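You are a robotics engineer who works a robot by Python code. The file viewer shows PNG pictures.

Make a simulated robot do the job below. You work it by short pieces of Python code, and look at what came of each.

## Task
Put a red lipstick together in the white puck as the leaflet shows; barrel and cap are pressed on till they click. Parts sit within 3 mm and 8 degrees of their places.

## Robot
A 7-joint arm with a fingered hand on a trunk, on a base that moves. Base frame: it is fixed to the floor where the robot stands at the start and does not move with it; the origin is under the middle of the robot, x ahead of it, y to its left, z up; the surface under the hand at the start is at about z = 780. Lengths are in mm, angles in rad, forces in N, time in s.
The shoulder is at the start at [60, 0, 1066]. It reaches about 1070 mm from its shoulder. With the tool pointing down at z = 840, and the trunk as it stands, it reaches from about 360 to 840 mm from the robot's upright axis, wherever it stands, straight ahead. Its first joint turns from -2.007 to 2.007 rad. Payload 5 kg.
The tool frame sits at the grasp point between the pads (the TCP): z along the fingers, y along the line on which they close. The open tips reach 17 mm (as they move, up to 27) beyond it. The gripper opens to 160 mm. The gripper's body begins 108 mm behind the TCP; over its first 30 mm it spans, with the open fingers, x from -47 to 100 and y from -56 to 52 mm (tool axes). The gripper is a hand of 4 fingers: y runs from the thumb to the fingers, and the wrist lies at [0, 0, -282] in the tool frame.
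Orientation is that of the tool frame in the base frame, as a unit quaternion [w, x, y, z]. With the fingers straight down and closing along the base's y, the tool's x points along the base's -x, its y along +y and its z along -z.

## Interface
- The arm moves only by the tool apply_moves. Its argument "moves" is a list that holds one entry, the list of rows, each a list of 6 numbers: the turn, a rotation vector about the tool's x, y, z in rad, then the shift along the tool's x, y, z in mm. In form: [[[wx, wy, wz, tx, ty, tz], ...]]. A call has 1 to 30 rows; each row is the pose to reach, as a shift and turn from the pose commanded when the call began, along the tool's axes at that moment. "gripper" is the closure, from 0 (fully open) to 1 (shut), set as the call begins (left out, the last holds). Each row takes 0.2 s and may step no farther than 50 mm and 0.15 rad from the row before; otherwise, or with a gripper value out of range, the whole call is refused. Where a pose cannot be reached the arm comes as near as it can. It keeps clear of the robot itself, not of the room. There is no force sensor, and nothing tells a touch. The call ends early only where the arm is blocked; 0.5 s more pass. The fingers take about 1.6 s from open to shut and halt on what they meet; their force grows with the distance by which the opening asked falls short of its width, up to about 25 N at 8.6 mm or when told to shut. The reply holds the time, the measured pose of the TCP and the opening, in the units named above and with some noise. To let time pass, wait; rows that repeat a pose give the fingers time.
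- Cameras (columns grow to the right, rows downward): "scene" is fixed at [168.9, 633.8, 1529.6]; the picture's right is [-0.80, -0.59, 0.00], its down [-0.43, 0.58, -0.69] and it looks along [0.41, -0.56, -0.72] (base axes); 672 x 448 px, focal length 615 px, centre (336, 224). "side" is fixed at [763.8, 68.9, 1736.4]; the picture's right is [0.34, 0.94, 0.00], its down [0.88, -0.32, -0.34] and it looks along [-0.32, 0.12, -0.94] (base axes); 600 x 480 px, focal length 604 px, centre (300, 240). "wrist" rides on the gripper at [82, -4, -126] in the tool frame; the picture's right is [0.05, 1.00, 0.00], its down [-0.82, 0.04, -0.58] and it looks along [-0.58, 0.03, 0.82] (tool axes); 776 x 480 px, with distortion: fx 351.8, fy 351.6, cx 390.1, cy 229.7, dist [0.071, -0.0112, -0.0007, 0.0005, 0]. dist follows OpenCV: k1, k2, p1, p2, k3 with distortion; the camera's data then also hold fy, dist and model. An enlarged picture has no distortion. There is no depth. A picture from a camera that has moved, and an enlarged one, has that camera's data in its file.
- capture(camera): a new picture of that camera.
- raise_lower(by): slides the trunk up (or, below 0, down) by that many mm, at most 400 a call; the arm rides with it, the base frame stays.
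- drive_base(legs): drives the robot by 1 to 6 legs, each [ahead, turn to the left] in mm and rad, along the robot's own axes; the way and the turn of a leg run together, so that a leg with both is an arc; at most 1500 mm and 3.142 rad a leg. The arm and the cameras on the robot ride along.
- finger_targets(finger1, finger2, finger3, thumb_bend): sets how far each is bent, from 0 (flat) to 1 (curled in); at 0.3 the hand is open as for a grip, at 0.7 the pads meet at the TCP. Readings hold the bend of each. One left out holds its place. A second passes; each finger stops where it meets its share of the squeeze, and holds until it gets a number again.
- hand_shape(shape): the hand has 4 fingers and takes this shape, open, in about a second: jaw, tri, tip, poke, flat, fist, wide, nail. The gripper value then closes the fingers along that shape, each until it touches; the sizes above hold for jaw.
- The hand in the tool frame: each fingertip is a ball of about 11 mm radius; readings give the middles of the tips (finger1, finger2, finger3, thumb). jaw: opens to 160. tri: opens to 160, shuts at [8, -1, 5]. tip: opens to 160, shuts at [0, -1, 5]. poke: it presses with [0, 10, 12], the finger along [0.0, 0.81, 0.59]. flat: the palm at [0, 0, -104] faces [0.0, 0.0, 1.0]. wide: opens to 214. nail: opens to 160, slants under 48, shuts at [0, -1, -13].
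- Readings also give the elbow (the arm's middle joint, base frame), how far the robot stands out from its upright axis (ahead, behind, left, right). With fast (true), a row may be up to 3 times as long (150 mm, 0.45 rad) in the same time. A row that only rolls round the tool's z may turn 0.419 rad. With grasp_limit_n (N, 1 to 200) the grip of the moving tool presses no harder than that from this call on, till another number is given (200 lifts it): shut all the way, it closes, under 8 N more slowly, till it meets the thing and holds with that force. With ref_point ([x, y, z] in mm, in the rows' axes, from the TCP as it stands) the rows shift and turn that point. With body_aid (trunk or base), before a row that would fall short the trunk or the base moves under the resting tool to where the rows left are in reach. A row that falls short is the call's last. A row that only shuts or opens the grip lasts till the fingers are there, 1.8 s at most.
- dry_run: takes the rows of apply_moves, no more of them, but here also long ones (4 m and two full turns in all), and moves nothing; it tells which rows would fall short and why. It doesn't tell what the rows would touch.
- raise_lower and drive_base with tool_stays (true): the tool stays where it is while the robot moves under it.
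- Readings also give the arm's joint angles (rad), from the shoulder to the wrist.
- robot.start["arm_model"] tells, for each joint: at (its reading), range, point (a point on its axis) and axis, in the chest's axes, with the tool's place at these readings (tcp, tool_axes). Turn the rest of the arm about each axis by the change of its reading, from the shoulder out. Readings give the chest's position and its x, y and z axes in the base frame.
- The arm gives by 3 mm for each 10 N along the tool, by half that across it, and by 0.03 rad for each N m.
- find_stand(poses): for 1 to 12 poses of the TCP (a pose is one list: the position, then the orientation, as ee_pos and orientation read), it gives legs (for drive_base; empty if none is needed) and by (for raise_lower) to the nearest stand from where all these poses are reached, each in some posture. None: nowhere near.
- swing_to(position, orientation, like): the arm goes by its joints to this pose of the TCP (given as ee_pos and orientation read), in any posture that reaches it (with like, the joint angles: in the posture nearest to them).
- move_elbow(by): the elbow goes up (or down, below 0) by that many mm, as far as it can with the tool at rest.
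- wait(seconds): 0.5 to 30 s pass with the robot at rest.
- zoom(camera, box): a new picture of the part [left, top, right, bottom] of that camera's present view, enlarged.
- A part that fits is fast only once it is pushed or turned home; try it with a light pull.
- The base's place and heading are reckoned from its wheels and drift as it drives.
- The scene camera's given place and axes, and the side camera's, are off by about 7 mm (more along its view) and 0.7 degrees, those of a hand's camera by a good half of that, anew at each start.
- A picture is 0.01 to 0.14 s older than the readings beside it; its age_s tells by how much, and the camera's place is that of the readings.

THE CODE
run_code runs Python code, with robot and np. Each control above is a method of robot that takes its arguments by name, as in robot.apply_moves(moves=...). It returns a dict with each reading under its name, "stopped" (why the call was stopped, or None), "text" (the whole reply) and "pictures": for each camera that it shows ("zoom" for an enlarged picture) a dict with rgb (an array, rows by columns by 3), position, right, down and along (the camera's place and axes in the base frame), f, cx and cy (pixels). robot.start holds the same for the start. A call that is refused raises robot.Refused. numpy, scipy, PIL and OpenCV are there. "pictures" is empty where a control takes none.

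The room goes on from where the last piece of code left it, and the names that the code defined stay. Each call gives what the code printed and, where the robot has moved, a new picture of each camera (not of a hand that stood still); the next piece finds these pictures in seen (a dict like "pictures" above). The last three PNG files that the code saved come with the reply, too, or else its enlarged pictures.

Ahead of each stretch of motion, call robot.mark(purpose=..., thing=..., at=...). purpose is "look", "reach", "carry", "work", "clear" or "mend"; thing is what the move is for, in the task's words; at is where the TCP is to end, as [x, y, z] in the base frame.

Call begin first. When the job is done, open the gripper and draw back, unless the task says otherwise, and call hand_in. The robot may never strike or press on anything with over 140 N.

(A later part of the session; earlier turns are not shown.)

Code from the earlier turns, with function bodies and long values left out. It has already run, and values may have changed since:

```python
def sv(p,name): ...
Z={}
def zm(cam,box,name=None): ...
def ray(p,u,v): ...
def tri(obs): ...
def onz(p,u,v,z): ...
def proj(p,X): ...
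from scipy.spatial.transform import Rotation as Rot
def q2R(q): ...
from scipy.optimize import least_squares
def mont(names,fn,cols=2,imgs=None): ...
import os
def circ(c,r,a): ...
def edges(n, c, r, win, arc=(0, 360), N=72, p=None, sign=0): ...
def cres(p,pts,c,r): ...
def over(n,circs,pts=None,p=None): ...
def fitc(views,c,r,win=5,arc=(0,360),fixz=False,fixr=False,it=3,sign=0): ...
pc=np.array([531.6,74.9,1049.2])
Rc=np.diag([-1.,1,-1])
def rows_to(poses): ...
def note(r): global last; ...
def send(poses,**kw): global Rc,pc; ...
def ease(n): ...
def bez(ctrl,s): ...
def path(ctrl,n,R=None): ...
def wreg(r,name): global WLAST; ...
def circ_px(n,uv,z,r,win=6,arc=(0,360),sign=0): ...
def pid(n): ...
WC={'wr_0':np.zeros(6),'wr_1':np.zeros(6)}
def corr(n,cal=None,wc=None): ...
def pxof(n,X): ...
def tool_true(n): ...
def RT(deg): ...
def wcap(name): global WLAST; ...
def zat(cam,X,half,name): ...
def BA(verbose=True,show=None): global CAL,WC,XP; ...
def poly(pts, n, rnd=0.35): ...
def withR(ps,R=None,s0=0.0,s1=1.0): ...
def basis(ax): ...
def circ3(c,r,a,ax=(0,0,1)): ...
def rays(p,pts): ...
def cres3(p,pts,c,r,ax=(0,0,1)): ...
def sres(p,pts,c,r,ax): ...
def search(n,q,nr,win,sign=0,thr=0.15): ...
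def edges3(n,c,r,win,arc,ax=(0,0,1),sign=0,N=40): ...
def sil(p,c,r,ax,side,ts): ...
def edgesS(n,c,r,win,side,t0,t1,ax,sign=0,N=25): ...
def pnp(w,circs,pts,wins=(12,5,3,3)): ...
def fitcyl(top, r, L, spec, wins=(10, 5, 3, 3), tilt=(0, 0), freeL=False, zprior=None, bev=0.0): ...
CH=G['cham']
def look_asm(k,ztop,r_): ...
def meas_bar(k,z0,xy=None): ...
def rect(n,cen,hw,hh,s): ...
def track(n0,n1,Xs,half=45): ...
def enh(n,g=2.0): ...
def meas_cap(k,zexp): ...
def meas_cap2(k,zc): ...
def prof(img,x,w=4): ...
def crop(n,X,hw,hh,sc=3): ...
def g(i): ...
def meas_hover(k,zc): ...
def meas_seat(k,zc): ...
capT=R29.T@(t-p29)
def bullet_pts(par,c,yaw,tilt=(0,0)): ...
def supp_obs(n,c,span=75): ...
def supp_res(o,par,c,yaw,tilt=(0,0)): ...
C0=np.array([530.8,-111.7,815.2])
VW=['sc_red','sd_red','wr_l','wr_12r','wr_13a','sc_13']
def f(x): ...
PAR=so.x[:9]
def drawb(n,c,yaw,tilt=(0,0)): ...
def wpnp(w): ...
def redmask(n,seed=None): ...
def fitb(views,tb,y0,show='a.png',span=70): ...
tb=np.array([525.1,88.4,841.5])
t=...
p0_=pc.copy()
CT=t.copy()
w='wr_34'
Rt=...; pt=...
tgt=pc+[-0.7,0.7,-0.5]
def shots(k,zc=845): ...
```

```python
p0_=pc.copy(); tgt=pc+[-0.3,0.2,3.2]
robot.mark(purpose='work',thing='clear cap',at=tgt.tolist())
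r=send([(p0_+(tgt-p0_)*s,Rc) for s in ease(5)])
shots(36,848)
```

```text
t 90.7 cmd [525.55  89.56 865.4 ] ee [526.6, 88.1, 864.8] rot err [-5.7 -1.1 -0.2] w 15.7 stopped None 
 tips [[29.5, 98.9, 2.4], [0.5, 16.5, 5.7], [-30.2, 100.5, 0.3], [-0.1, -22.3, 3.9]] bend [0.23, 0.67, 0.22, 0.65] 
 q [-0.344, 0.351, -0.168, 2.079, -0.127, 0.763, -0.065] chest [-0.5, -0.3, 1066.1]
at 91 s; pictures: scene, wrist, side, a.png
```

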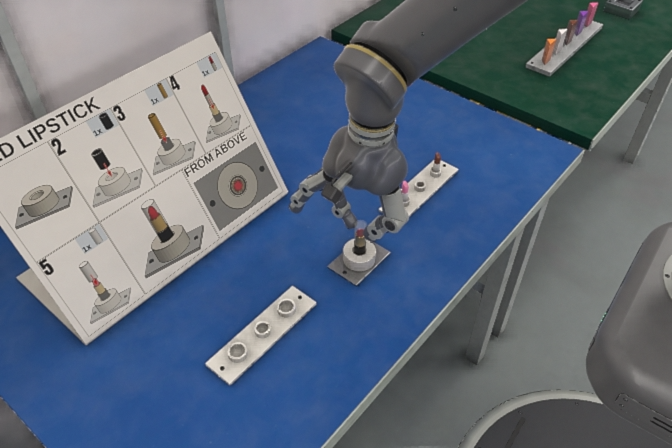

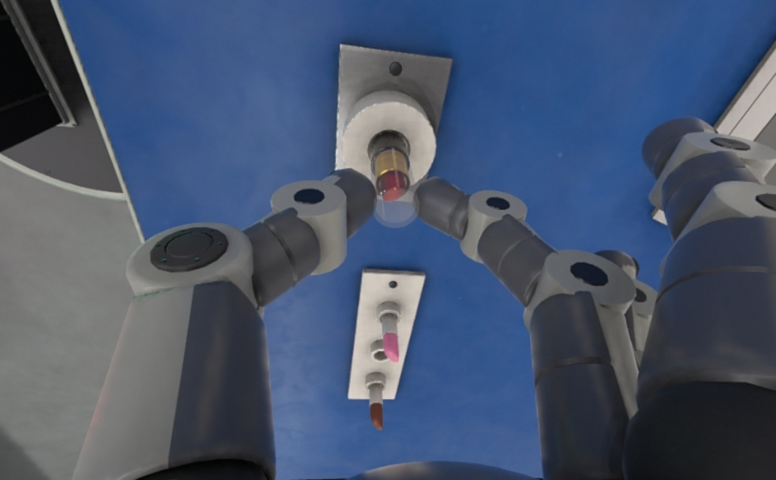

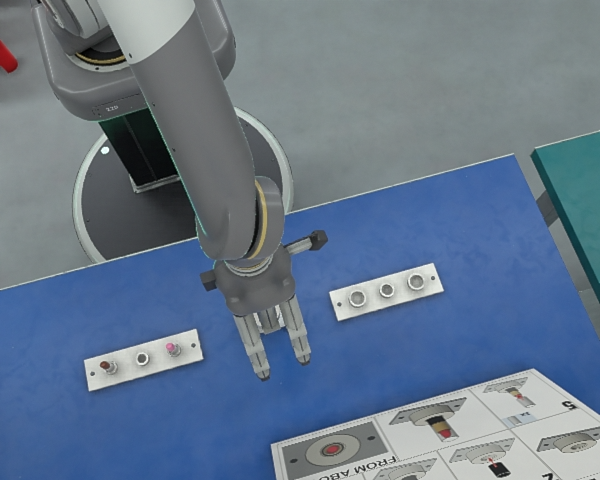

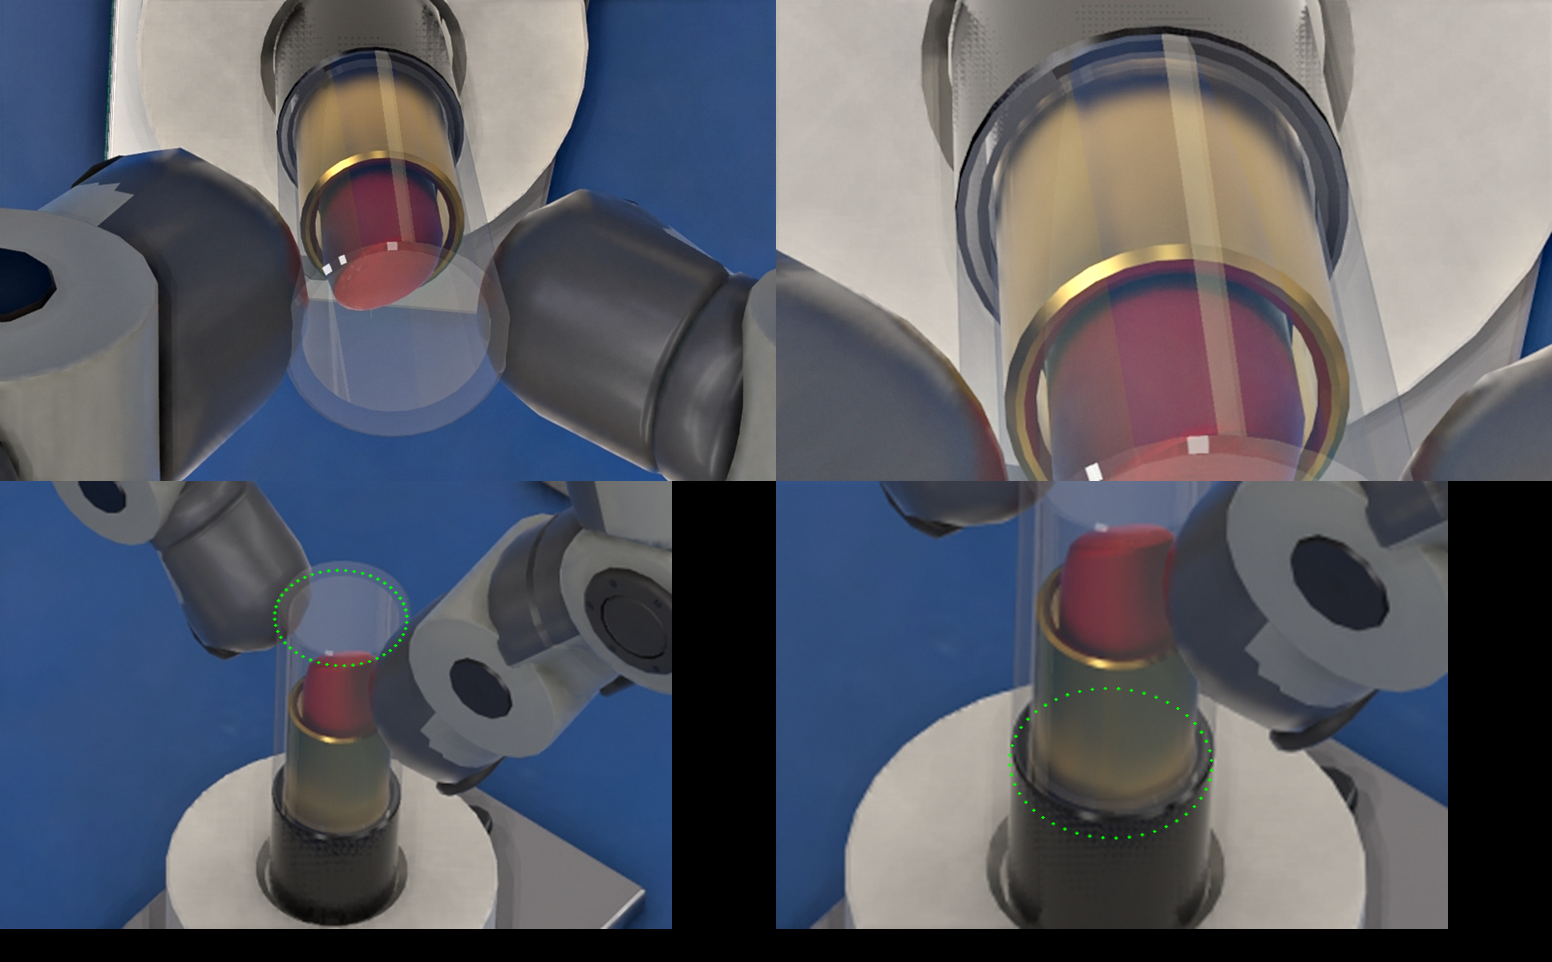

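```python
AX=np.array([525.0,88.85]); off0=np.array([1.4,-0.35])
def turn_poses(deg,n,zend,R0_,p_start,offv):
    v=np.minimum(np.minimum(np.arange(1,n+1),np.arange(n,0,-1))/4.0,1); s=np.cumsum(v)/v.sum()
    e0=p_start[:2]-(AX+offv); out=[]
    for si in s:
        Rz=Rot.from_euler('z',np.radians(deg)*si).as_matrix()
        k=max(0,1-si/0.3); xy=AX+Rz[:2,:2]@offv+k*e0+(1-k)*np.array([0,-0.2])
        out.append((np.r_[xy,p_start[2]+(zend-p_start[2])*si],Rz@R0_))
    return out
TP=turn_poses(-145,22,865.2,Rc.copy(),pc.copy(),off0)
print(np.array([p for p,R in TP])[::3], max(np.linalg.norm(Rot.from_matrix(a[1].T@b[1]).as_rotvec()) for a,b in zip(TP[:-1],TP[1:])))
print(robot.dry_run(moves=[rows_to(TP)])['text'])
```

```text
[[525.57  89.46 865.4 ]
 [525.73  88.57 865.37]
 [525.78  87.5  865.34]
 [525.28  87.23 865.31]
 [524.7   87.24 865.28]
 [524.18  87.46 865.25]
 [523.78  87.88 865.22]
 [523.65  88.13 865.2 ]] 0.1331961797574623
every row is in reach
fingertips at the last pose, as now bent (base frame): [[459.0, 6.0, 869.0], [510.0, 78.0, 860.0], [424.0, 54.0, 870.0], [542.0, 100.0, 860.0]]
at 91 s; pictures: scene, wrist, side
```

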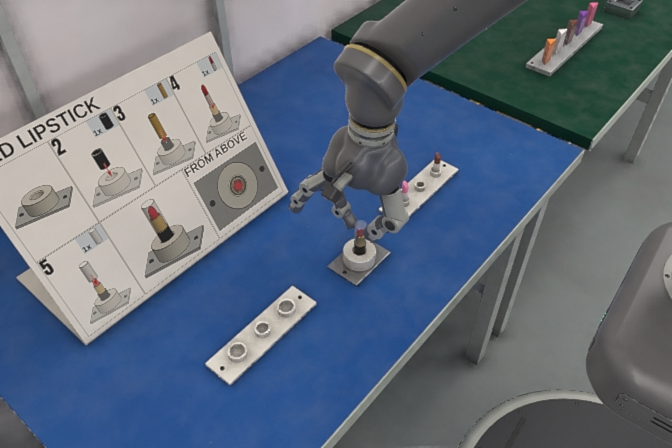

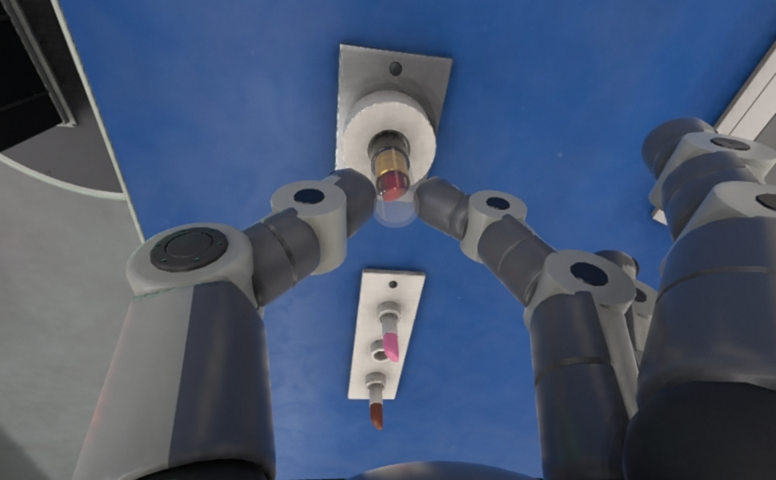

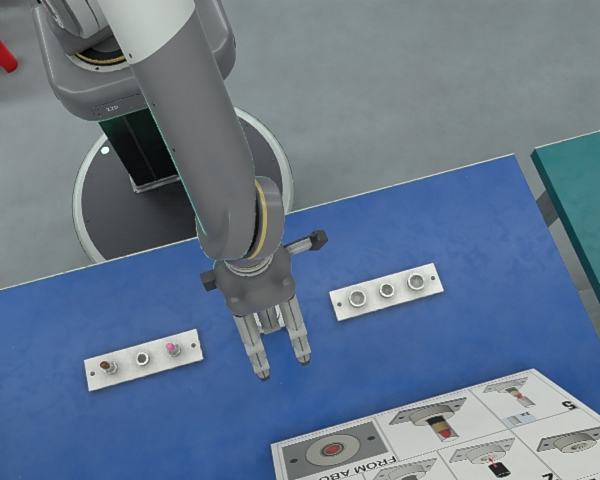

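```python
robot.mark(purpose='mend',thing='red bullet',at=TP[-1][0].tolist())
r=send(TP)
shots(37,848)
zat('scene',[524.9,88.8,850],10,'sc_37r'); zat('wrist',[524.9,88.8,852],28,'wr_37r')
mont(None,'b.png',imgs=[Z['sc_37r']['rgb'],Z['wr_37r']['rgb'],over('wr_37c',[CH])])
```

```text
t 95.4 cmd [523.65  88.13 865.2 ] ee [523.0, 86.7, 864.1] rot err [ 2.8  0.6 -0.5] w 15.9 stopped None 
 tips [[29.5, 98.9, 2.4], [0.5, 16.5, 5.7], [-30.2, 100.5, 0.3], [0.4, -21.2, 4.2]] bend [0.23, 0.67, 0.22, 0.65] 
 q [-0.843, 0.531, -0.782, 1.981, 0.175, 1.025, 2.073] chest [-0.5, -0.3, 1065.7]
at 95 s; pictures: scene, wrist, side, a.png, b.png
```

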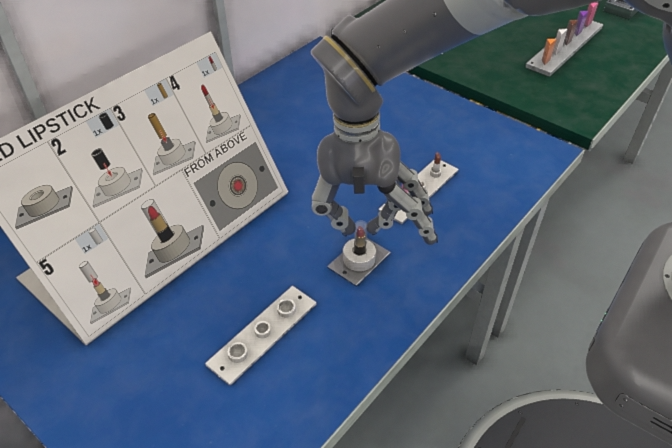

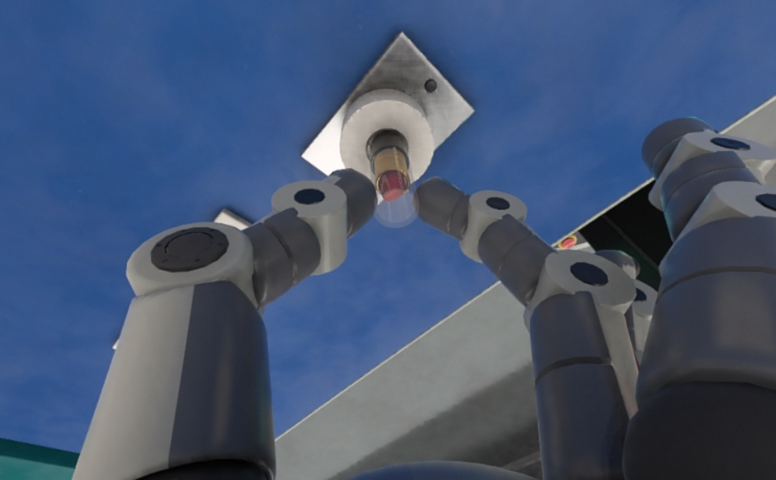

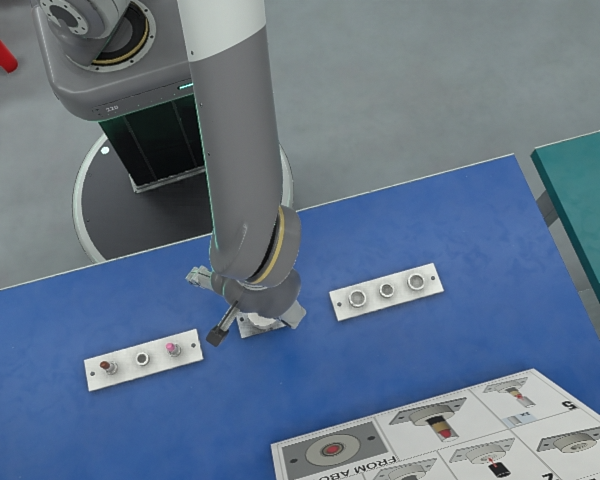

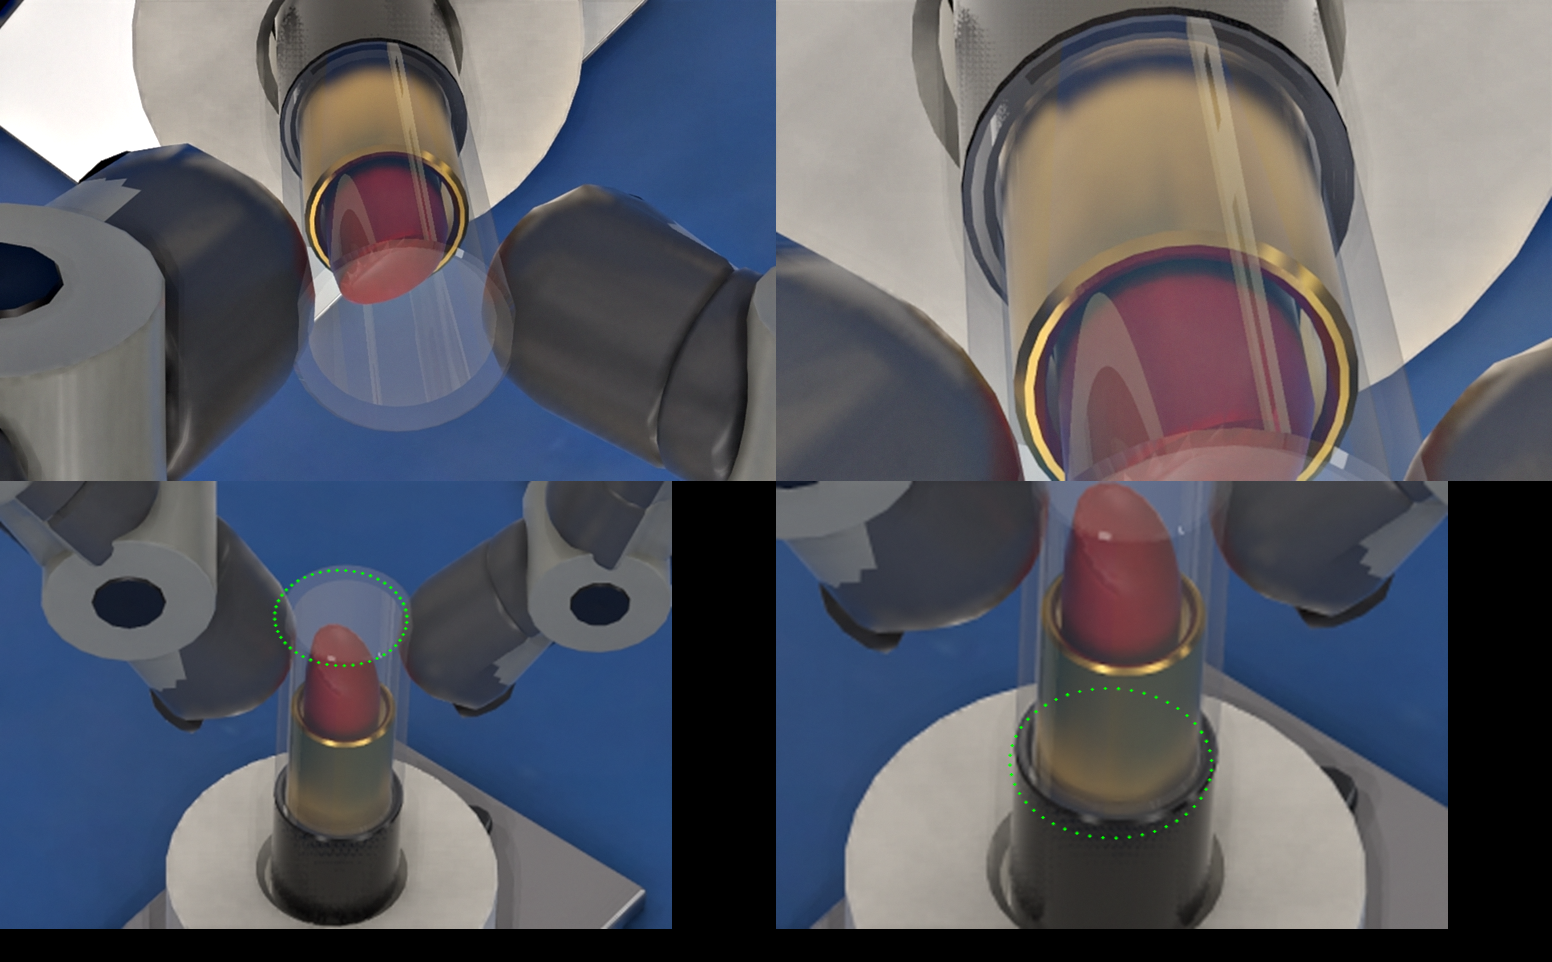

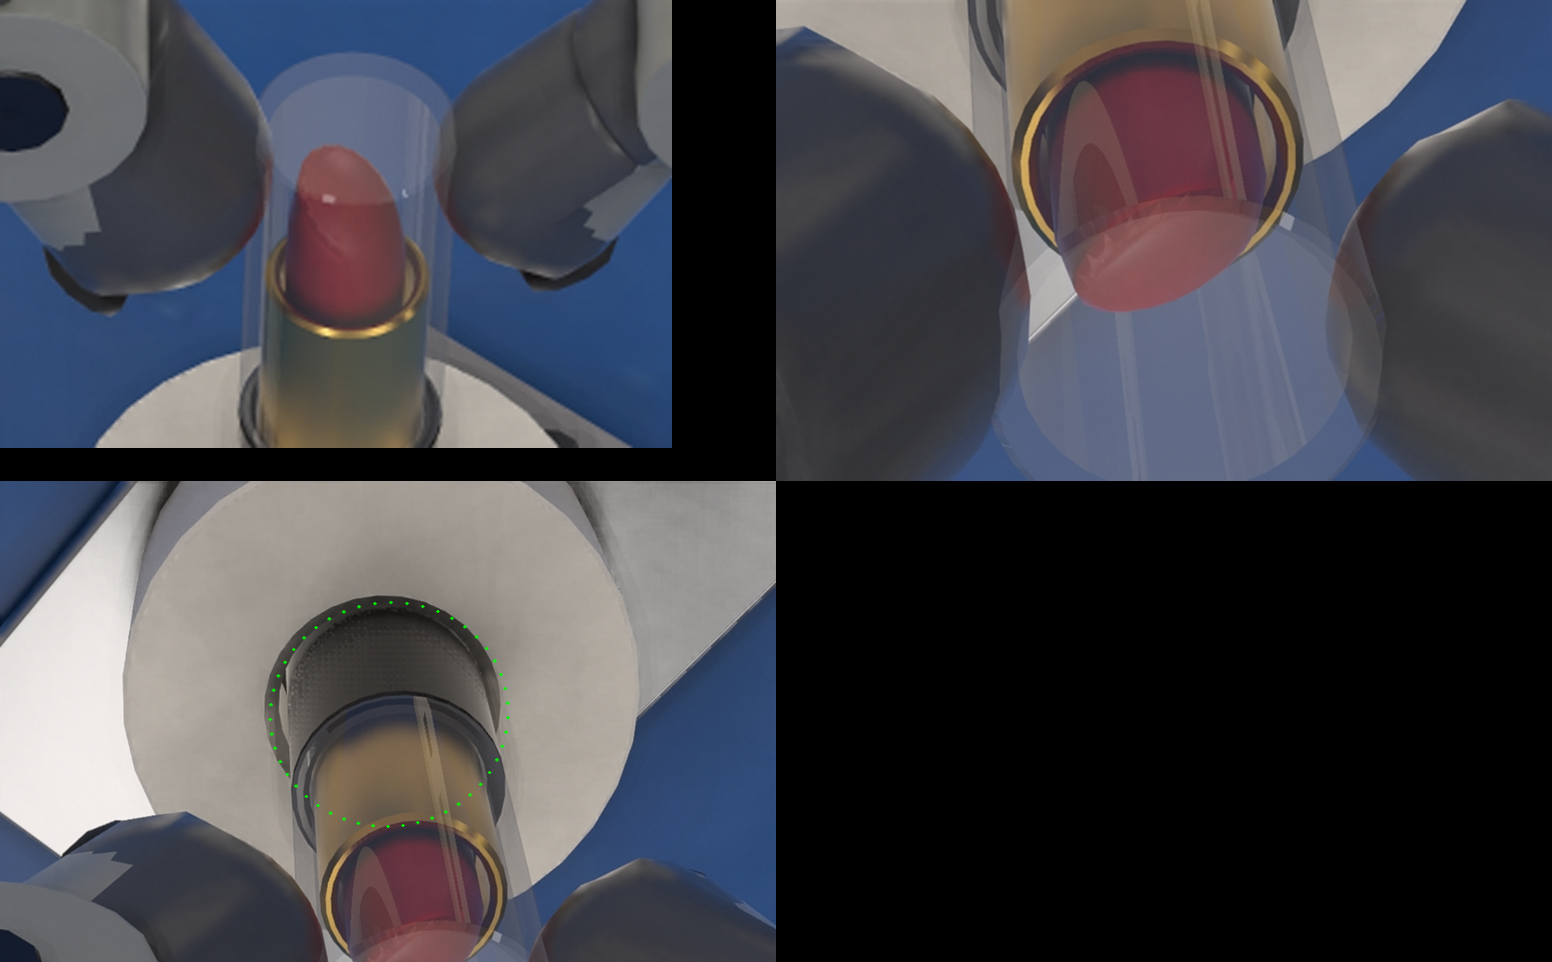

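```python
w='wr_37'
WC[w]=np.zeros(6); XP['puck']=CH[0]
pnp(w,[],[(w+'c','puck',*(proj(corr(w+'c'),CH[0])[0]+[-6,-6]),1)],wins=(0,))
pt,Rt=pnp(w,[(w+'c',CH[0],CH[1],(-95,95),1),(w+'c',np.array([525.0,88.85,806.5]),25.9,(60,95),0),(w+'c',np.array([525.0,88.85,806.5]),25.9,(-95,-60),0)],[],wins=(6,4,3,3))
t,ax,b=fitcyl([524.3,88.7,864.3],9.9,39.9,[('wr_37a','top',(140,220),0),('sc_37r','top',(130,230),0),('sc_37r','sil',(-34,-20),0,-1),('sc_37r','sil',(-34,-20),0,1),('wr_37a','bot',(-60,60),0)],wins=(9,5,3))
tl=ax[:2]/ax[2]; cb=t-ax*26.1
sets=[(C0,(0,0),VW,0),(cb,tl,['wr_37r','sc_37r'],1),(np.array([525.2,88.6,836.5]),(0.01,-0.018),['wr_33r','sc_33r'],2),(np.array([524.7,88.8,836.5]),(0,0),['wr_20a','sc_20b','sd_18'],3)]
OB=[(supp_obs(n,c,72),c,tl_,k) for c,tl_,vs,k in sets for n in vs]
def f(x,fix=None):
    out=[]
    for i,(o,c,tl_,k) in enumerate(OB):
        p=o[0]; e=x[13+3*i:16+3*i]; sh=e[0]*np.array(p['right'])+e[1]*np.array(p['down'])
        out+=[(supp_res(o,x[:9],c+sh,x[9+k],tl_)+e[2])/0.08,e[:2]/0.3,[e[2]/0.1]]
    return np.concatenate(out+[[(x[0]-5.7)/0.2,(x[1]-7)/3]])
so=least_squares(f,np.r_[PAR[:7],1.0,0.3,np.radians([-4,-4,141,0]),np.zeros(3*len(OB))],loss='soft_l1')
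PAR=so.x[:9]; print(PAR,'yaws rack, now, before turn, first',np.degrees(so.x[9:13])); print(so.x[13:].reshape(-1,3))
mont(None,'a.png',imgs=[drawb(n,cb,so.x[10],tl) for n in ['wr_37r','sc_37r']])
```

```text
pnp wr_37 [-0.69  0.05  0.21] [0.09 0.5  0.13] circ res [] pts [[0.0, 0.0]]
  tool [523.1   88.86 863.5 ] off [-0.55  0.73 -1.7 ] rot [ 5.76  1.02 -2.01]
pnp wr_37 [-0.28 -0.52  2.33] [0.19 0.36 0.17] circ res [(40, 0.002), (38, 0.008), (40, -0.009)] pts []
  tool [523.53  88.3  865.61] off [-0.12  0.17  0.41] rot [ 5.86  0.88 -1.97]
cyl top [523.37  89.27 865.46] bottom [524.6   88.39 825.59] tilt deg (x,y) [-1.77  1.27] L 39.90 [(40, 0.01), (40, 0.0), (24, 0.01), (23, 0.02), (38, 0.0)]
[ 5.7   7.93  5.82  5.03  0.22 15.41  0.83  0.77  0.93] yaws rack, now, before turn, first [ -4.2   -5.95 137.95 -12.9 ]
[[ 0.27 -0.19  0.04]
 [-0.08 -0.3  -0.02]
 [-0.1  -0.49  0.28]
 [ 0.02  1.2   0.09]
 [-0.08  0.39 -0.03]
 [ 0.27 -0.2   0.04]
 [-0.11 -0.51 -0.17]
 [-0.33  0.05 -0.26]
 [-0.01 -0.67 -0.03]
 [-0.17  0.76 -0.06]
 [ 0.23 -0.3   0.02]
 [-0.32  0.19 -0.05]
 [ 0.37 -0.02  0.36]]
at 95 s; pictures: fit.png, a.png
```

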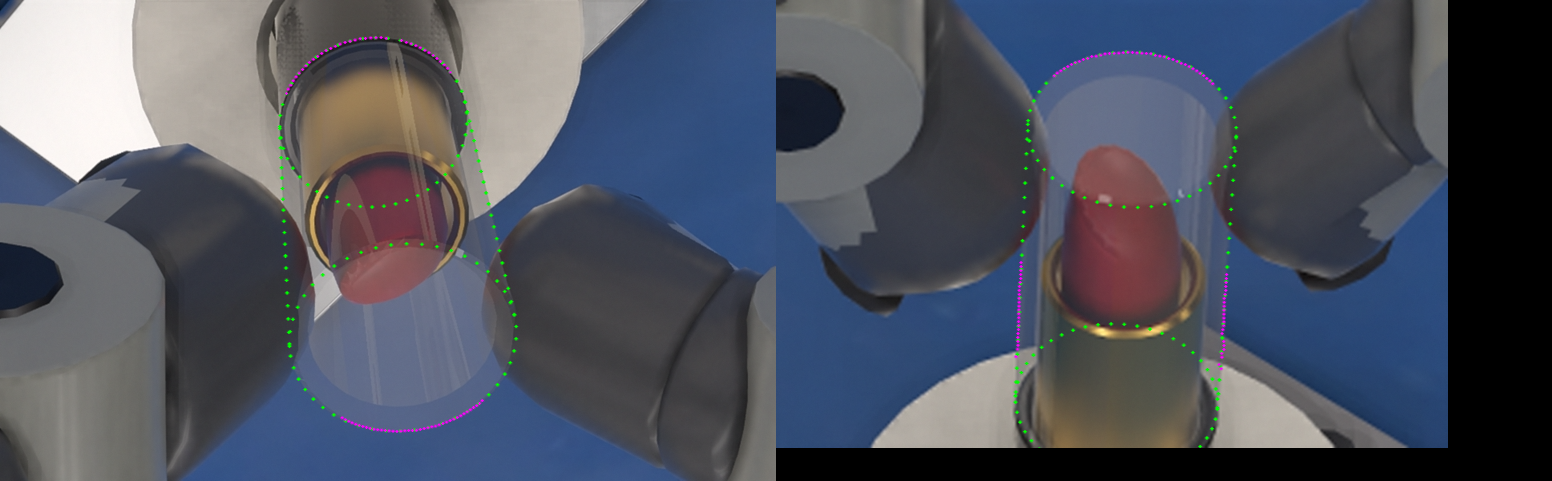

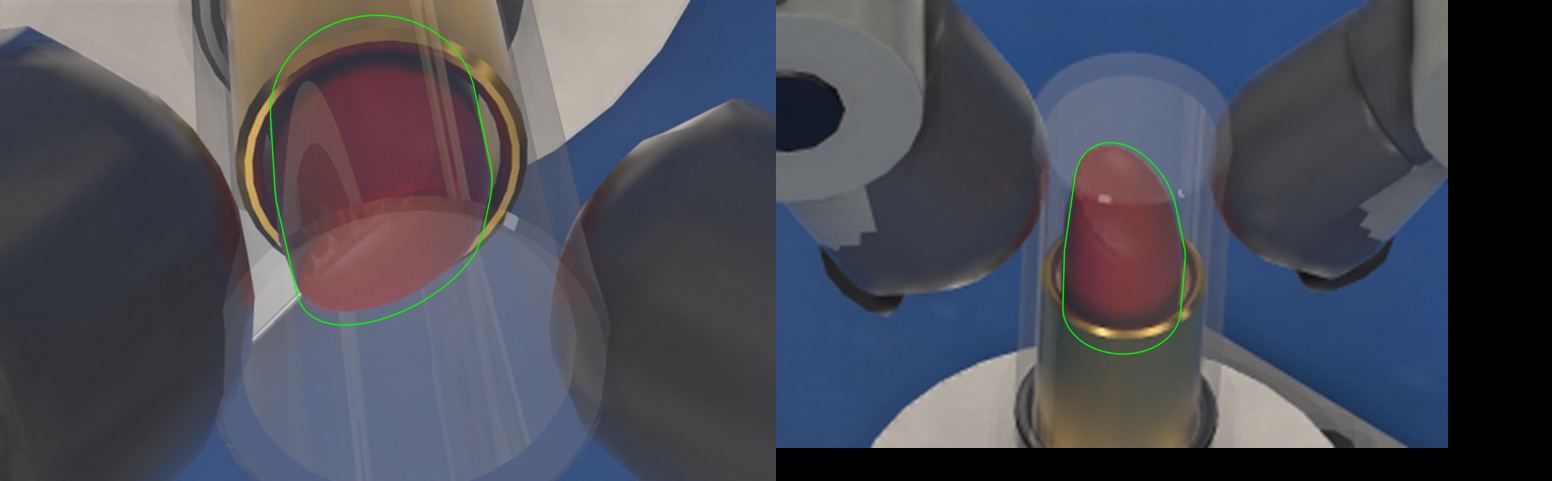

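```python
p0_=pc.copy(); tgt=pc+[1.0,-0.2,-3.0]
robot.mark(purpose='carry',thing='red lipstick',at=tgt.tolist())
r=send(withR([p0_+(tgt-p0_)*s for s in ease(4)],Rot.from_euler('z',1.5,degrees=True).as_matrix()@Rc))
robot.mark(purpose='clear',thing='red lipstick',at=tgt.tolist())
r=send([(pc.copy(),Rc)]*2,gripper=0.72,grasp_limit_n=10)
shots(38,845)
```

```text
t 96.4 cmd [524.65  87.93 862.2 ] ee [525.1, 87.8, 862.7] rot err [1.6 2.  0.1] w 15.8 stopped None 
 tips [[29.5, 98.9, 2.4], [0.5, 16.5, 5.7], [-30.3, 100.1, 2.5], [0.4, -21.2, 4.2]] bend [0.23, 0.67, 0.23, 0.65] 
 q [-0.836, 0.538, -0.771, 1.976, 0.175, 1.021, 2.053] chest [-0.4, -0.3, 1065.7]
t 98.0 cmd [524.65  87.93 862.2 ] ee [525.3, 87.7, 862.8] rot err [3.4 1.1 0.1] w 43.2 stopped None 
 tips [[30.3, 124.0, -14.7], [-0.4, 33.2, 7.6], [-29.8, 124.1, -15.5], [-0.7, -35.5, 3.7]] bend [0.02, 0.59, 0.01, 0.59] 
 q [-0.836, 0.536, -0.771, 1.976, 0.175, 1.021, 2.053] chest [-0.4, -0.3, 1065.7]
at 98 s; pictures: scene, wrist, side, a.png
```

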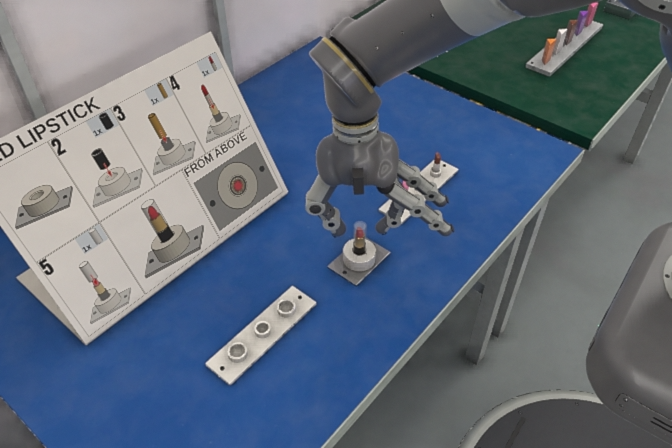

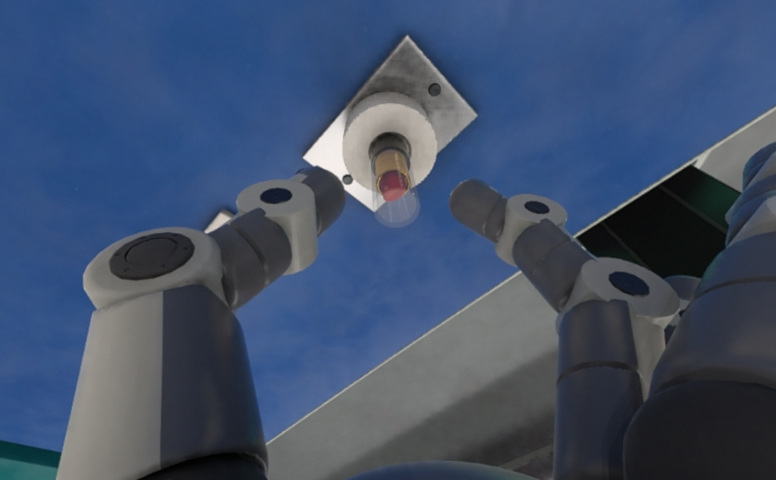

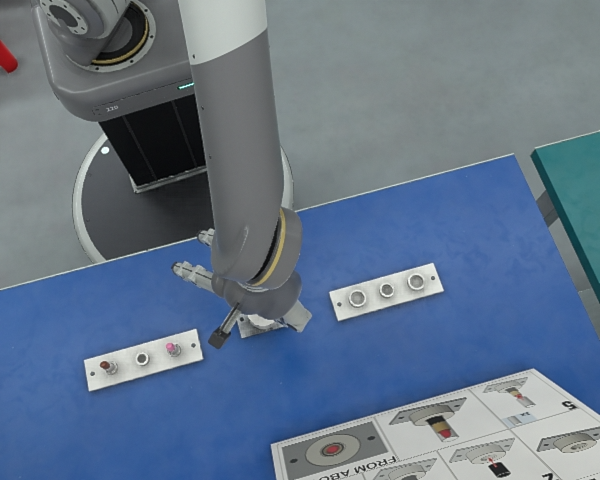

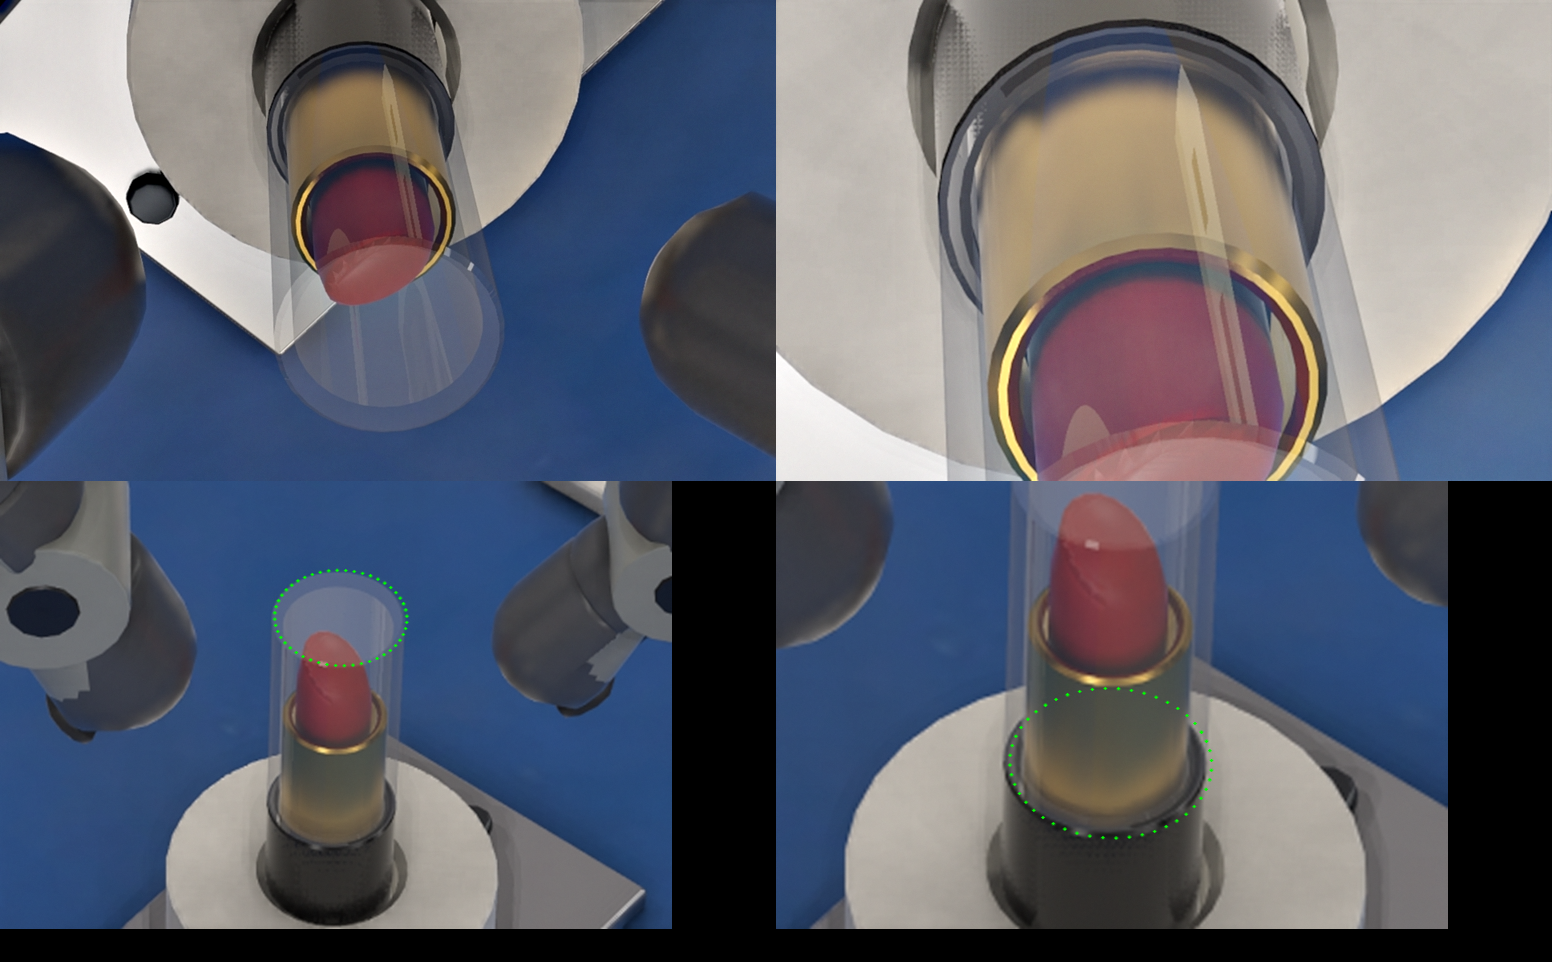

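```python
tgt=np.array([470.,70,1000])
robot.mark(purpose='clear',thing='red lipstick',at=tgt.tolist())
r=send(path([[pc[0],pc[1],960],tgt],11),gripper=0.0)
zat('scene',[524.9,88.8,832],30,'sc_f1'); zat('side',[524.9,88.8,835],20,'sd_f1'); zm('scene',[370,140,470,230],'sc_f2'); os.remove('sc_f2.png'); zat('scene',[524.9,88.8,845],14,'sc_f3')
t,ax,b=fitcyl([525.5,88.8,862.6],9.9,39.9,[('sc_f3','top',(120,240),0),('sc_f3','sil',(-30,-4),0,-1),('sc_f3','sil',(-30,-4),0,1),('sd_f1','top',(100,260),0)],wins=(7,4,3))
print('cap top from bore centre',t-CH[0])
mont(['sc_f1','sd_f1','sc_f2','sc_f3'],'a.png')
```

```text
t 100.6 cmd [ 470.   70. 1000.] ee [472.1, 69.6, 1000.6] rot err [3.4 1.1 0.1] w 160.4 stopped None 
 tips [[30.3, 124.0, -14.7], [-0.3, 91.3, 6.0], [-29.5, 122.4, -13.3], [-0.8, -94.1, 4.6]] bend [0.02, 0.3, 0.02, 0.25] 
 q [-1.058, 0.148, -0.941, 2.014, -0.257, 1.292, 2.213] chest [-0.4, -0.2, 1065.7]
cyl top [525.21  89.06 863.32] bottom [524.64  90.28 823.44] tilt deg (x,y) [ 0.82 -1.76] L 39.90 [(40, -0.01), (25, 0.03), (24, -0.0), (34, 0.02)]
cap top from bore centre [ 0.21  0.22 56.31]
at 101 s; pictures: scene, wrist, side, fit.png, a.png
```

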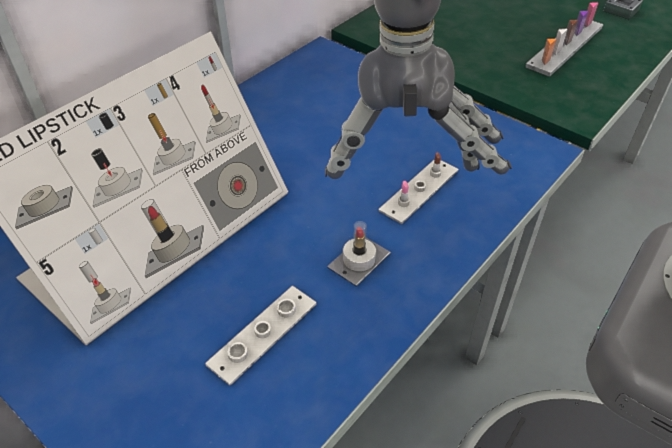

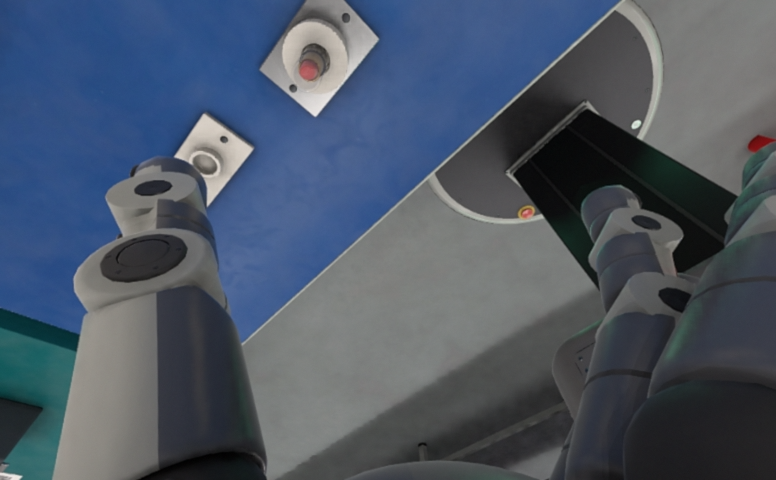

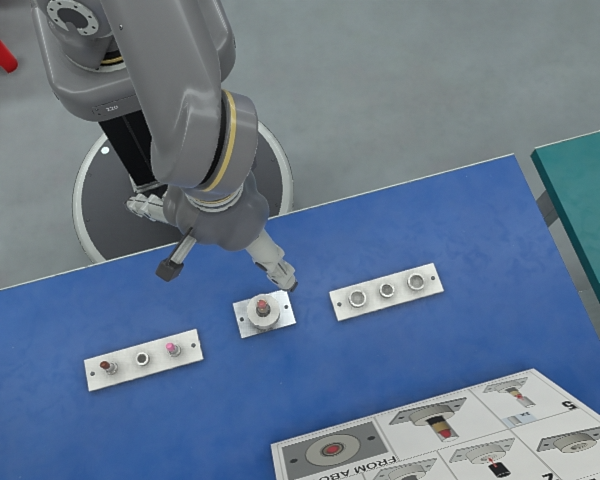

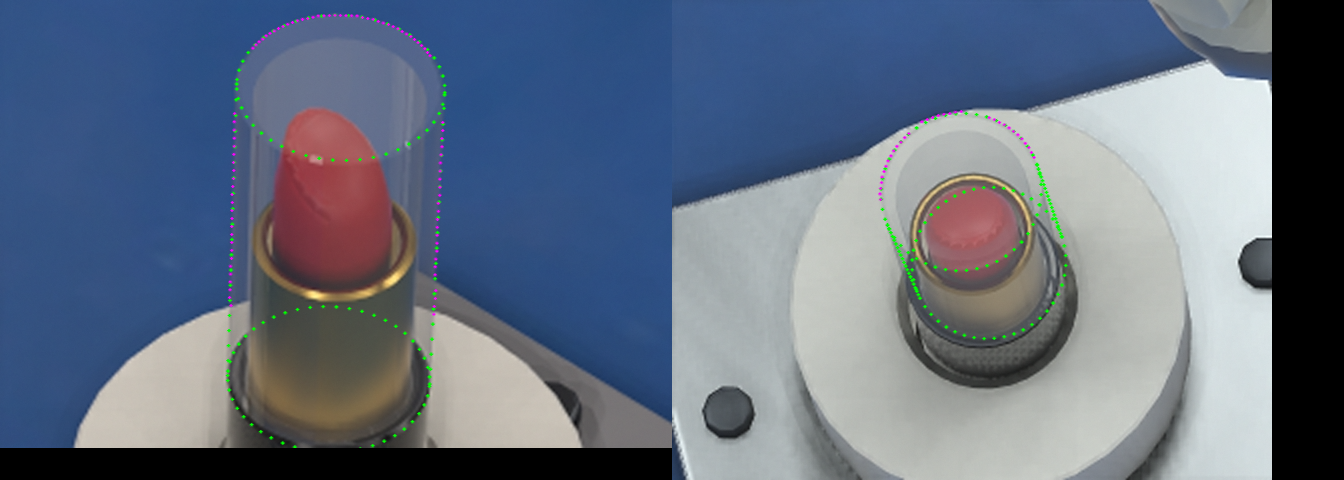

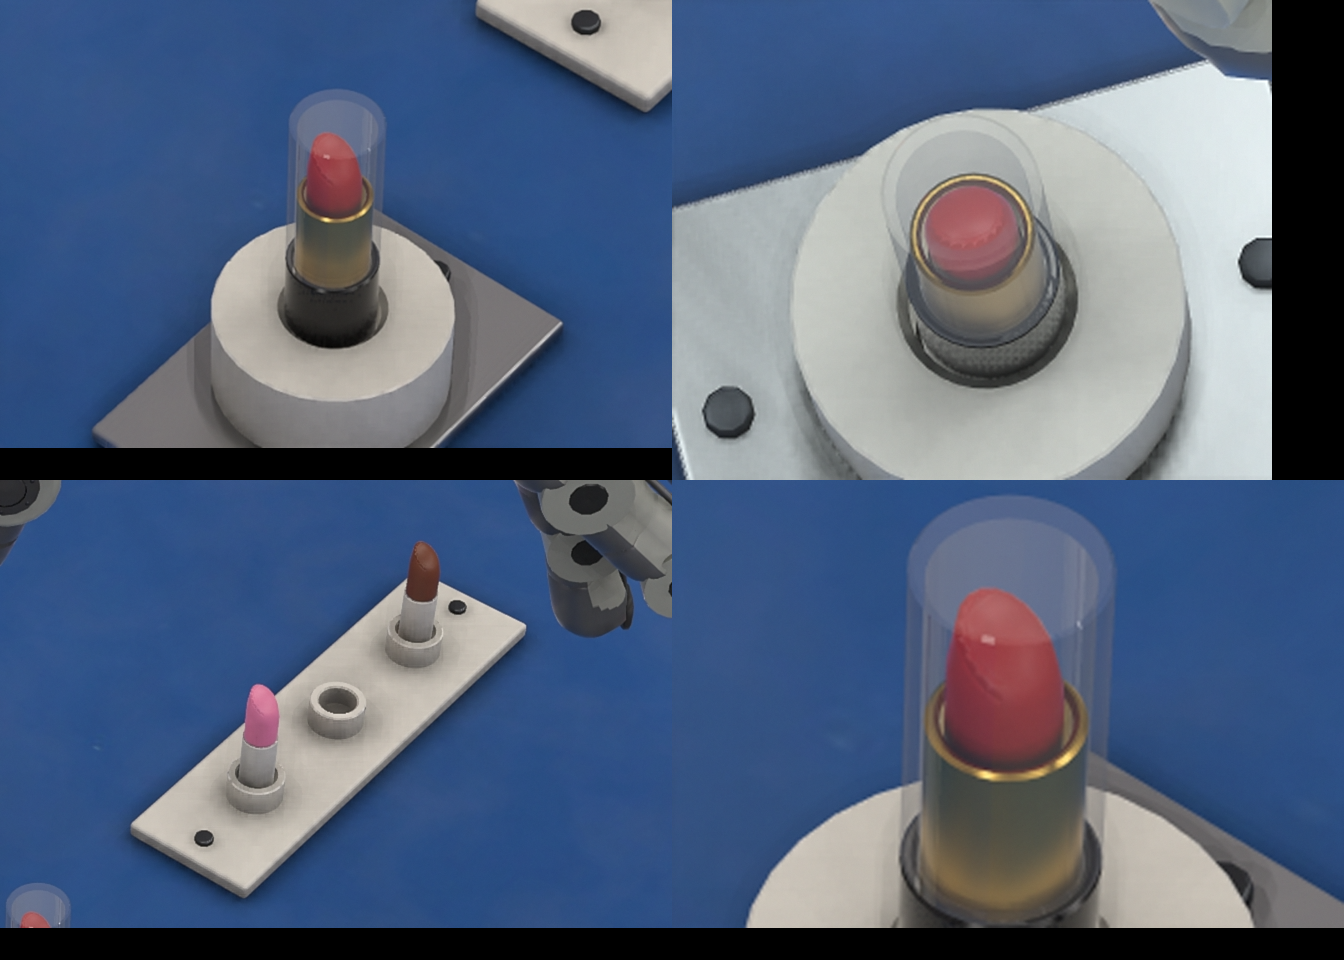

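Request:
hand_in()

```text
Handed in.
```

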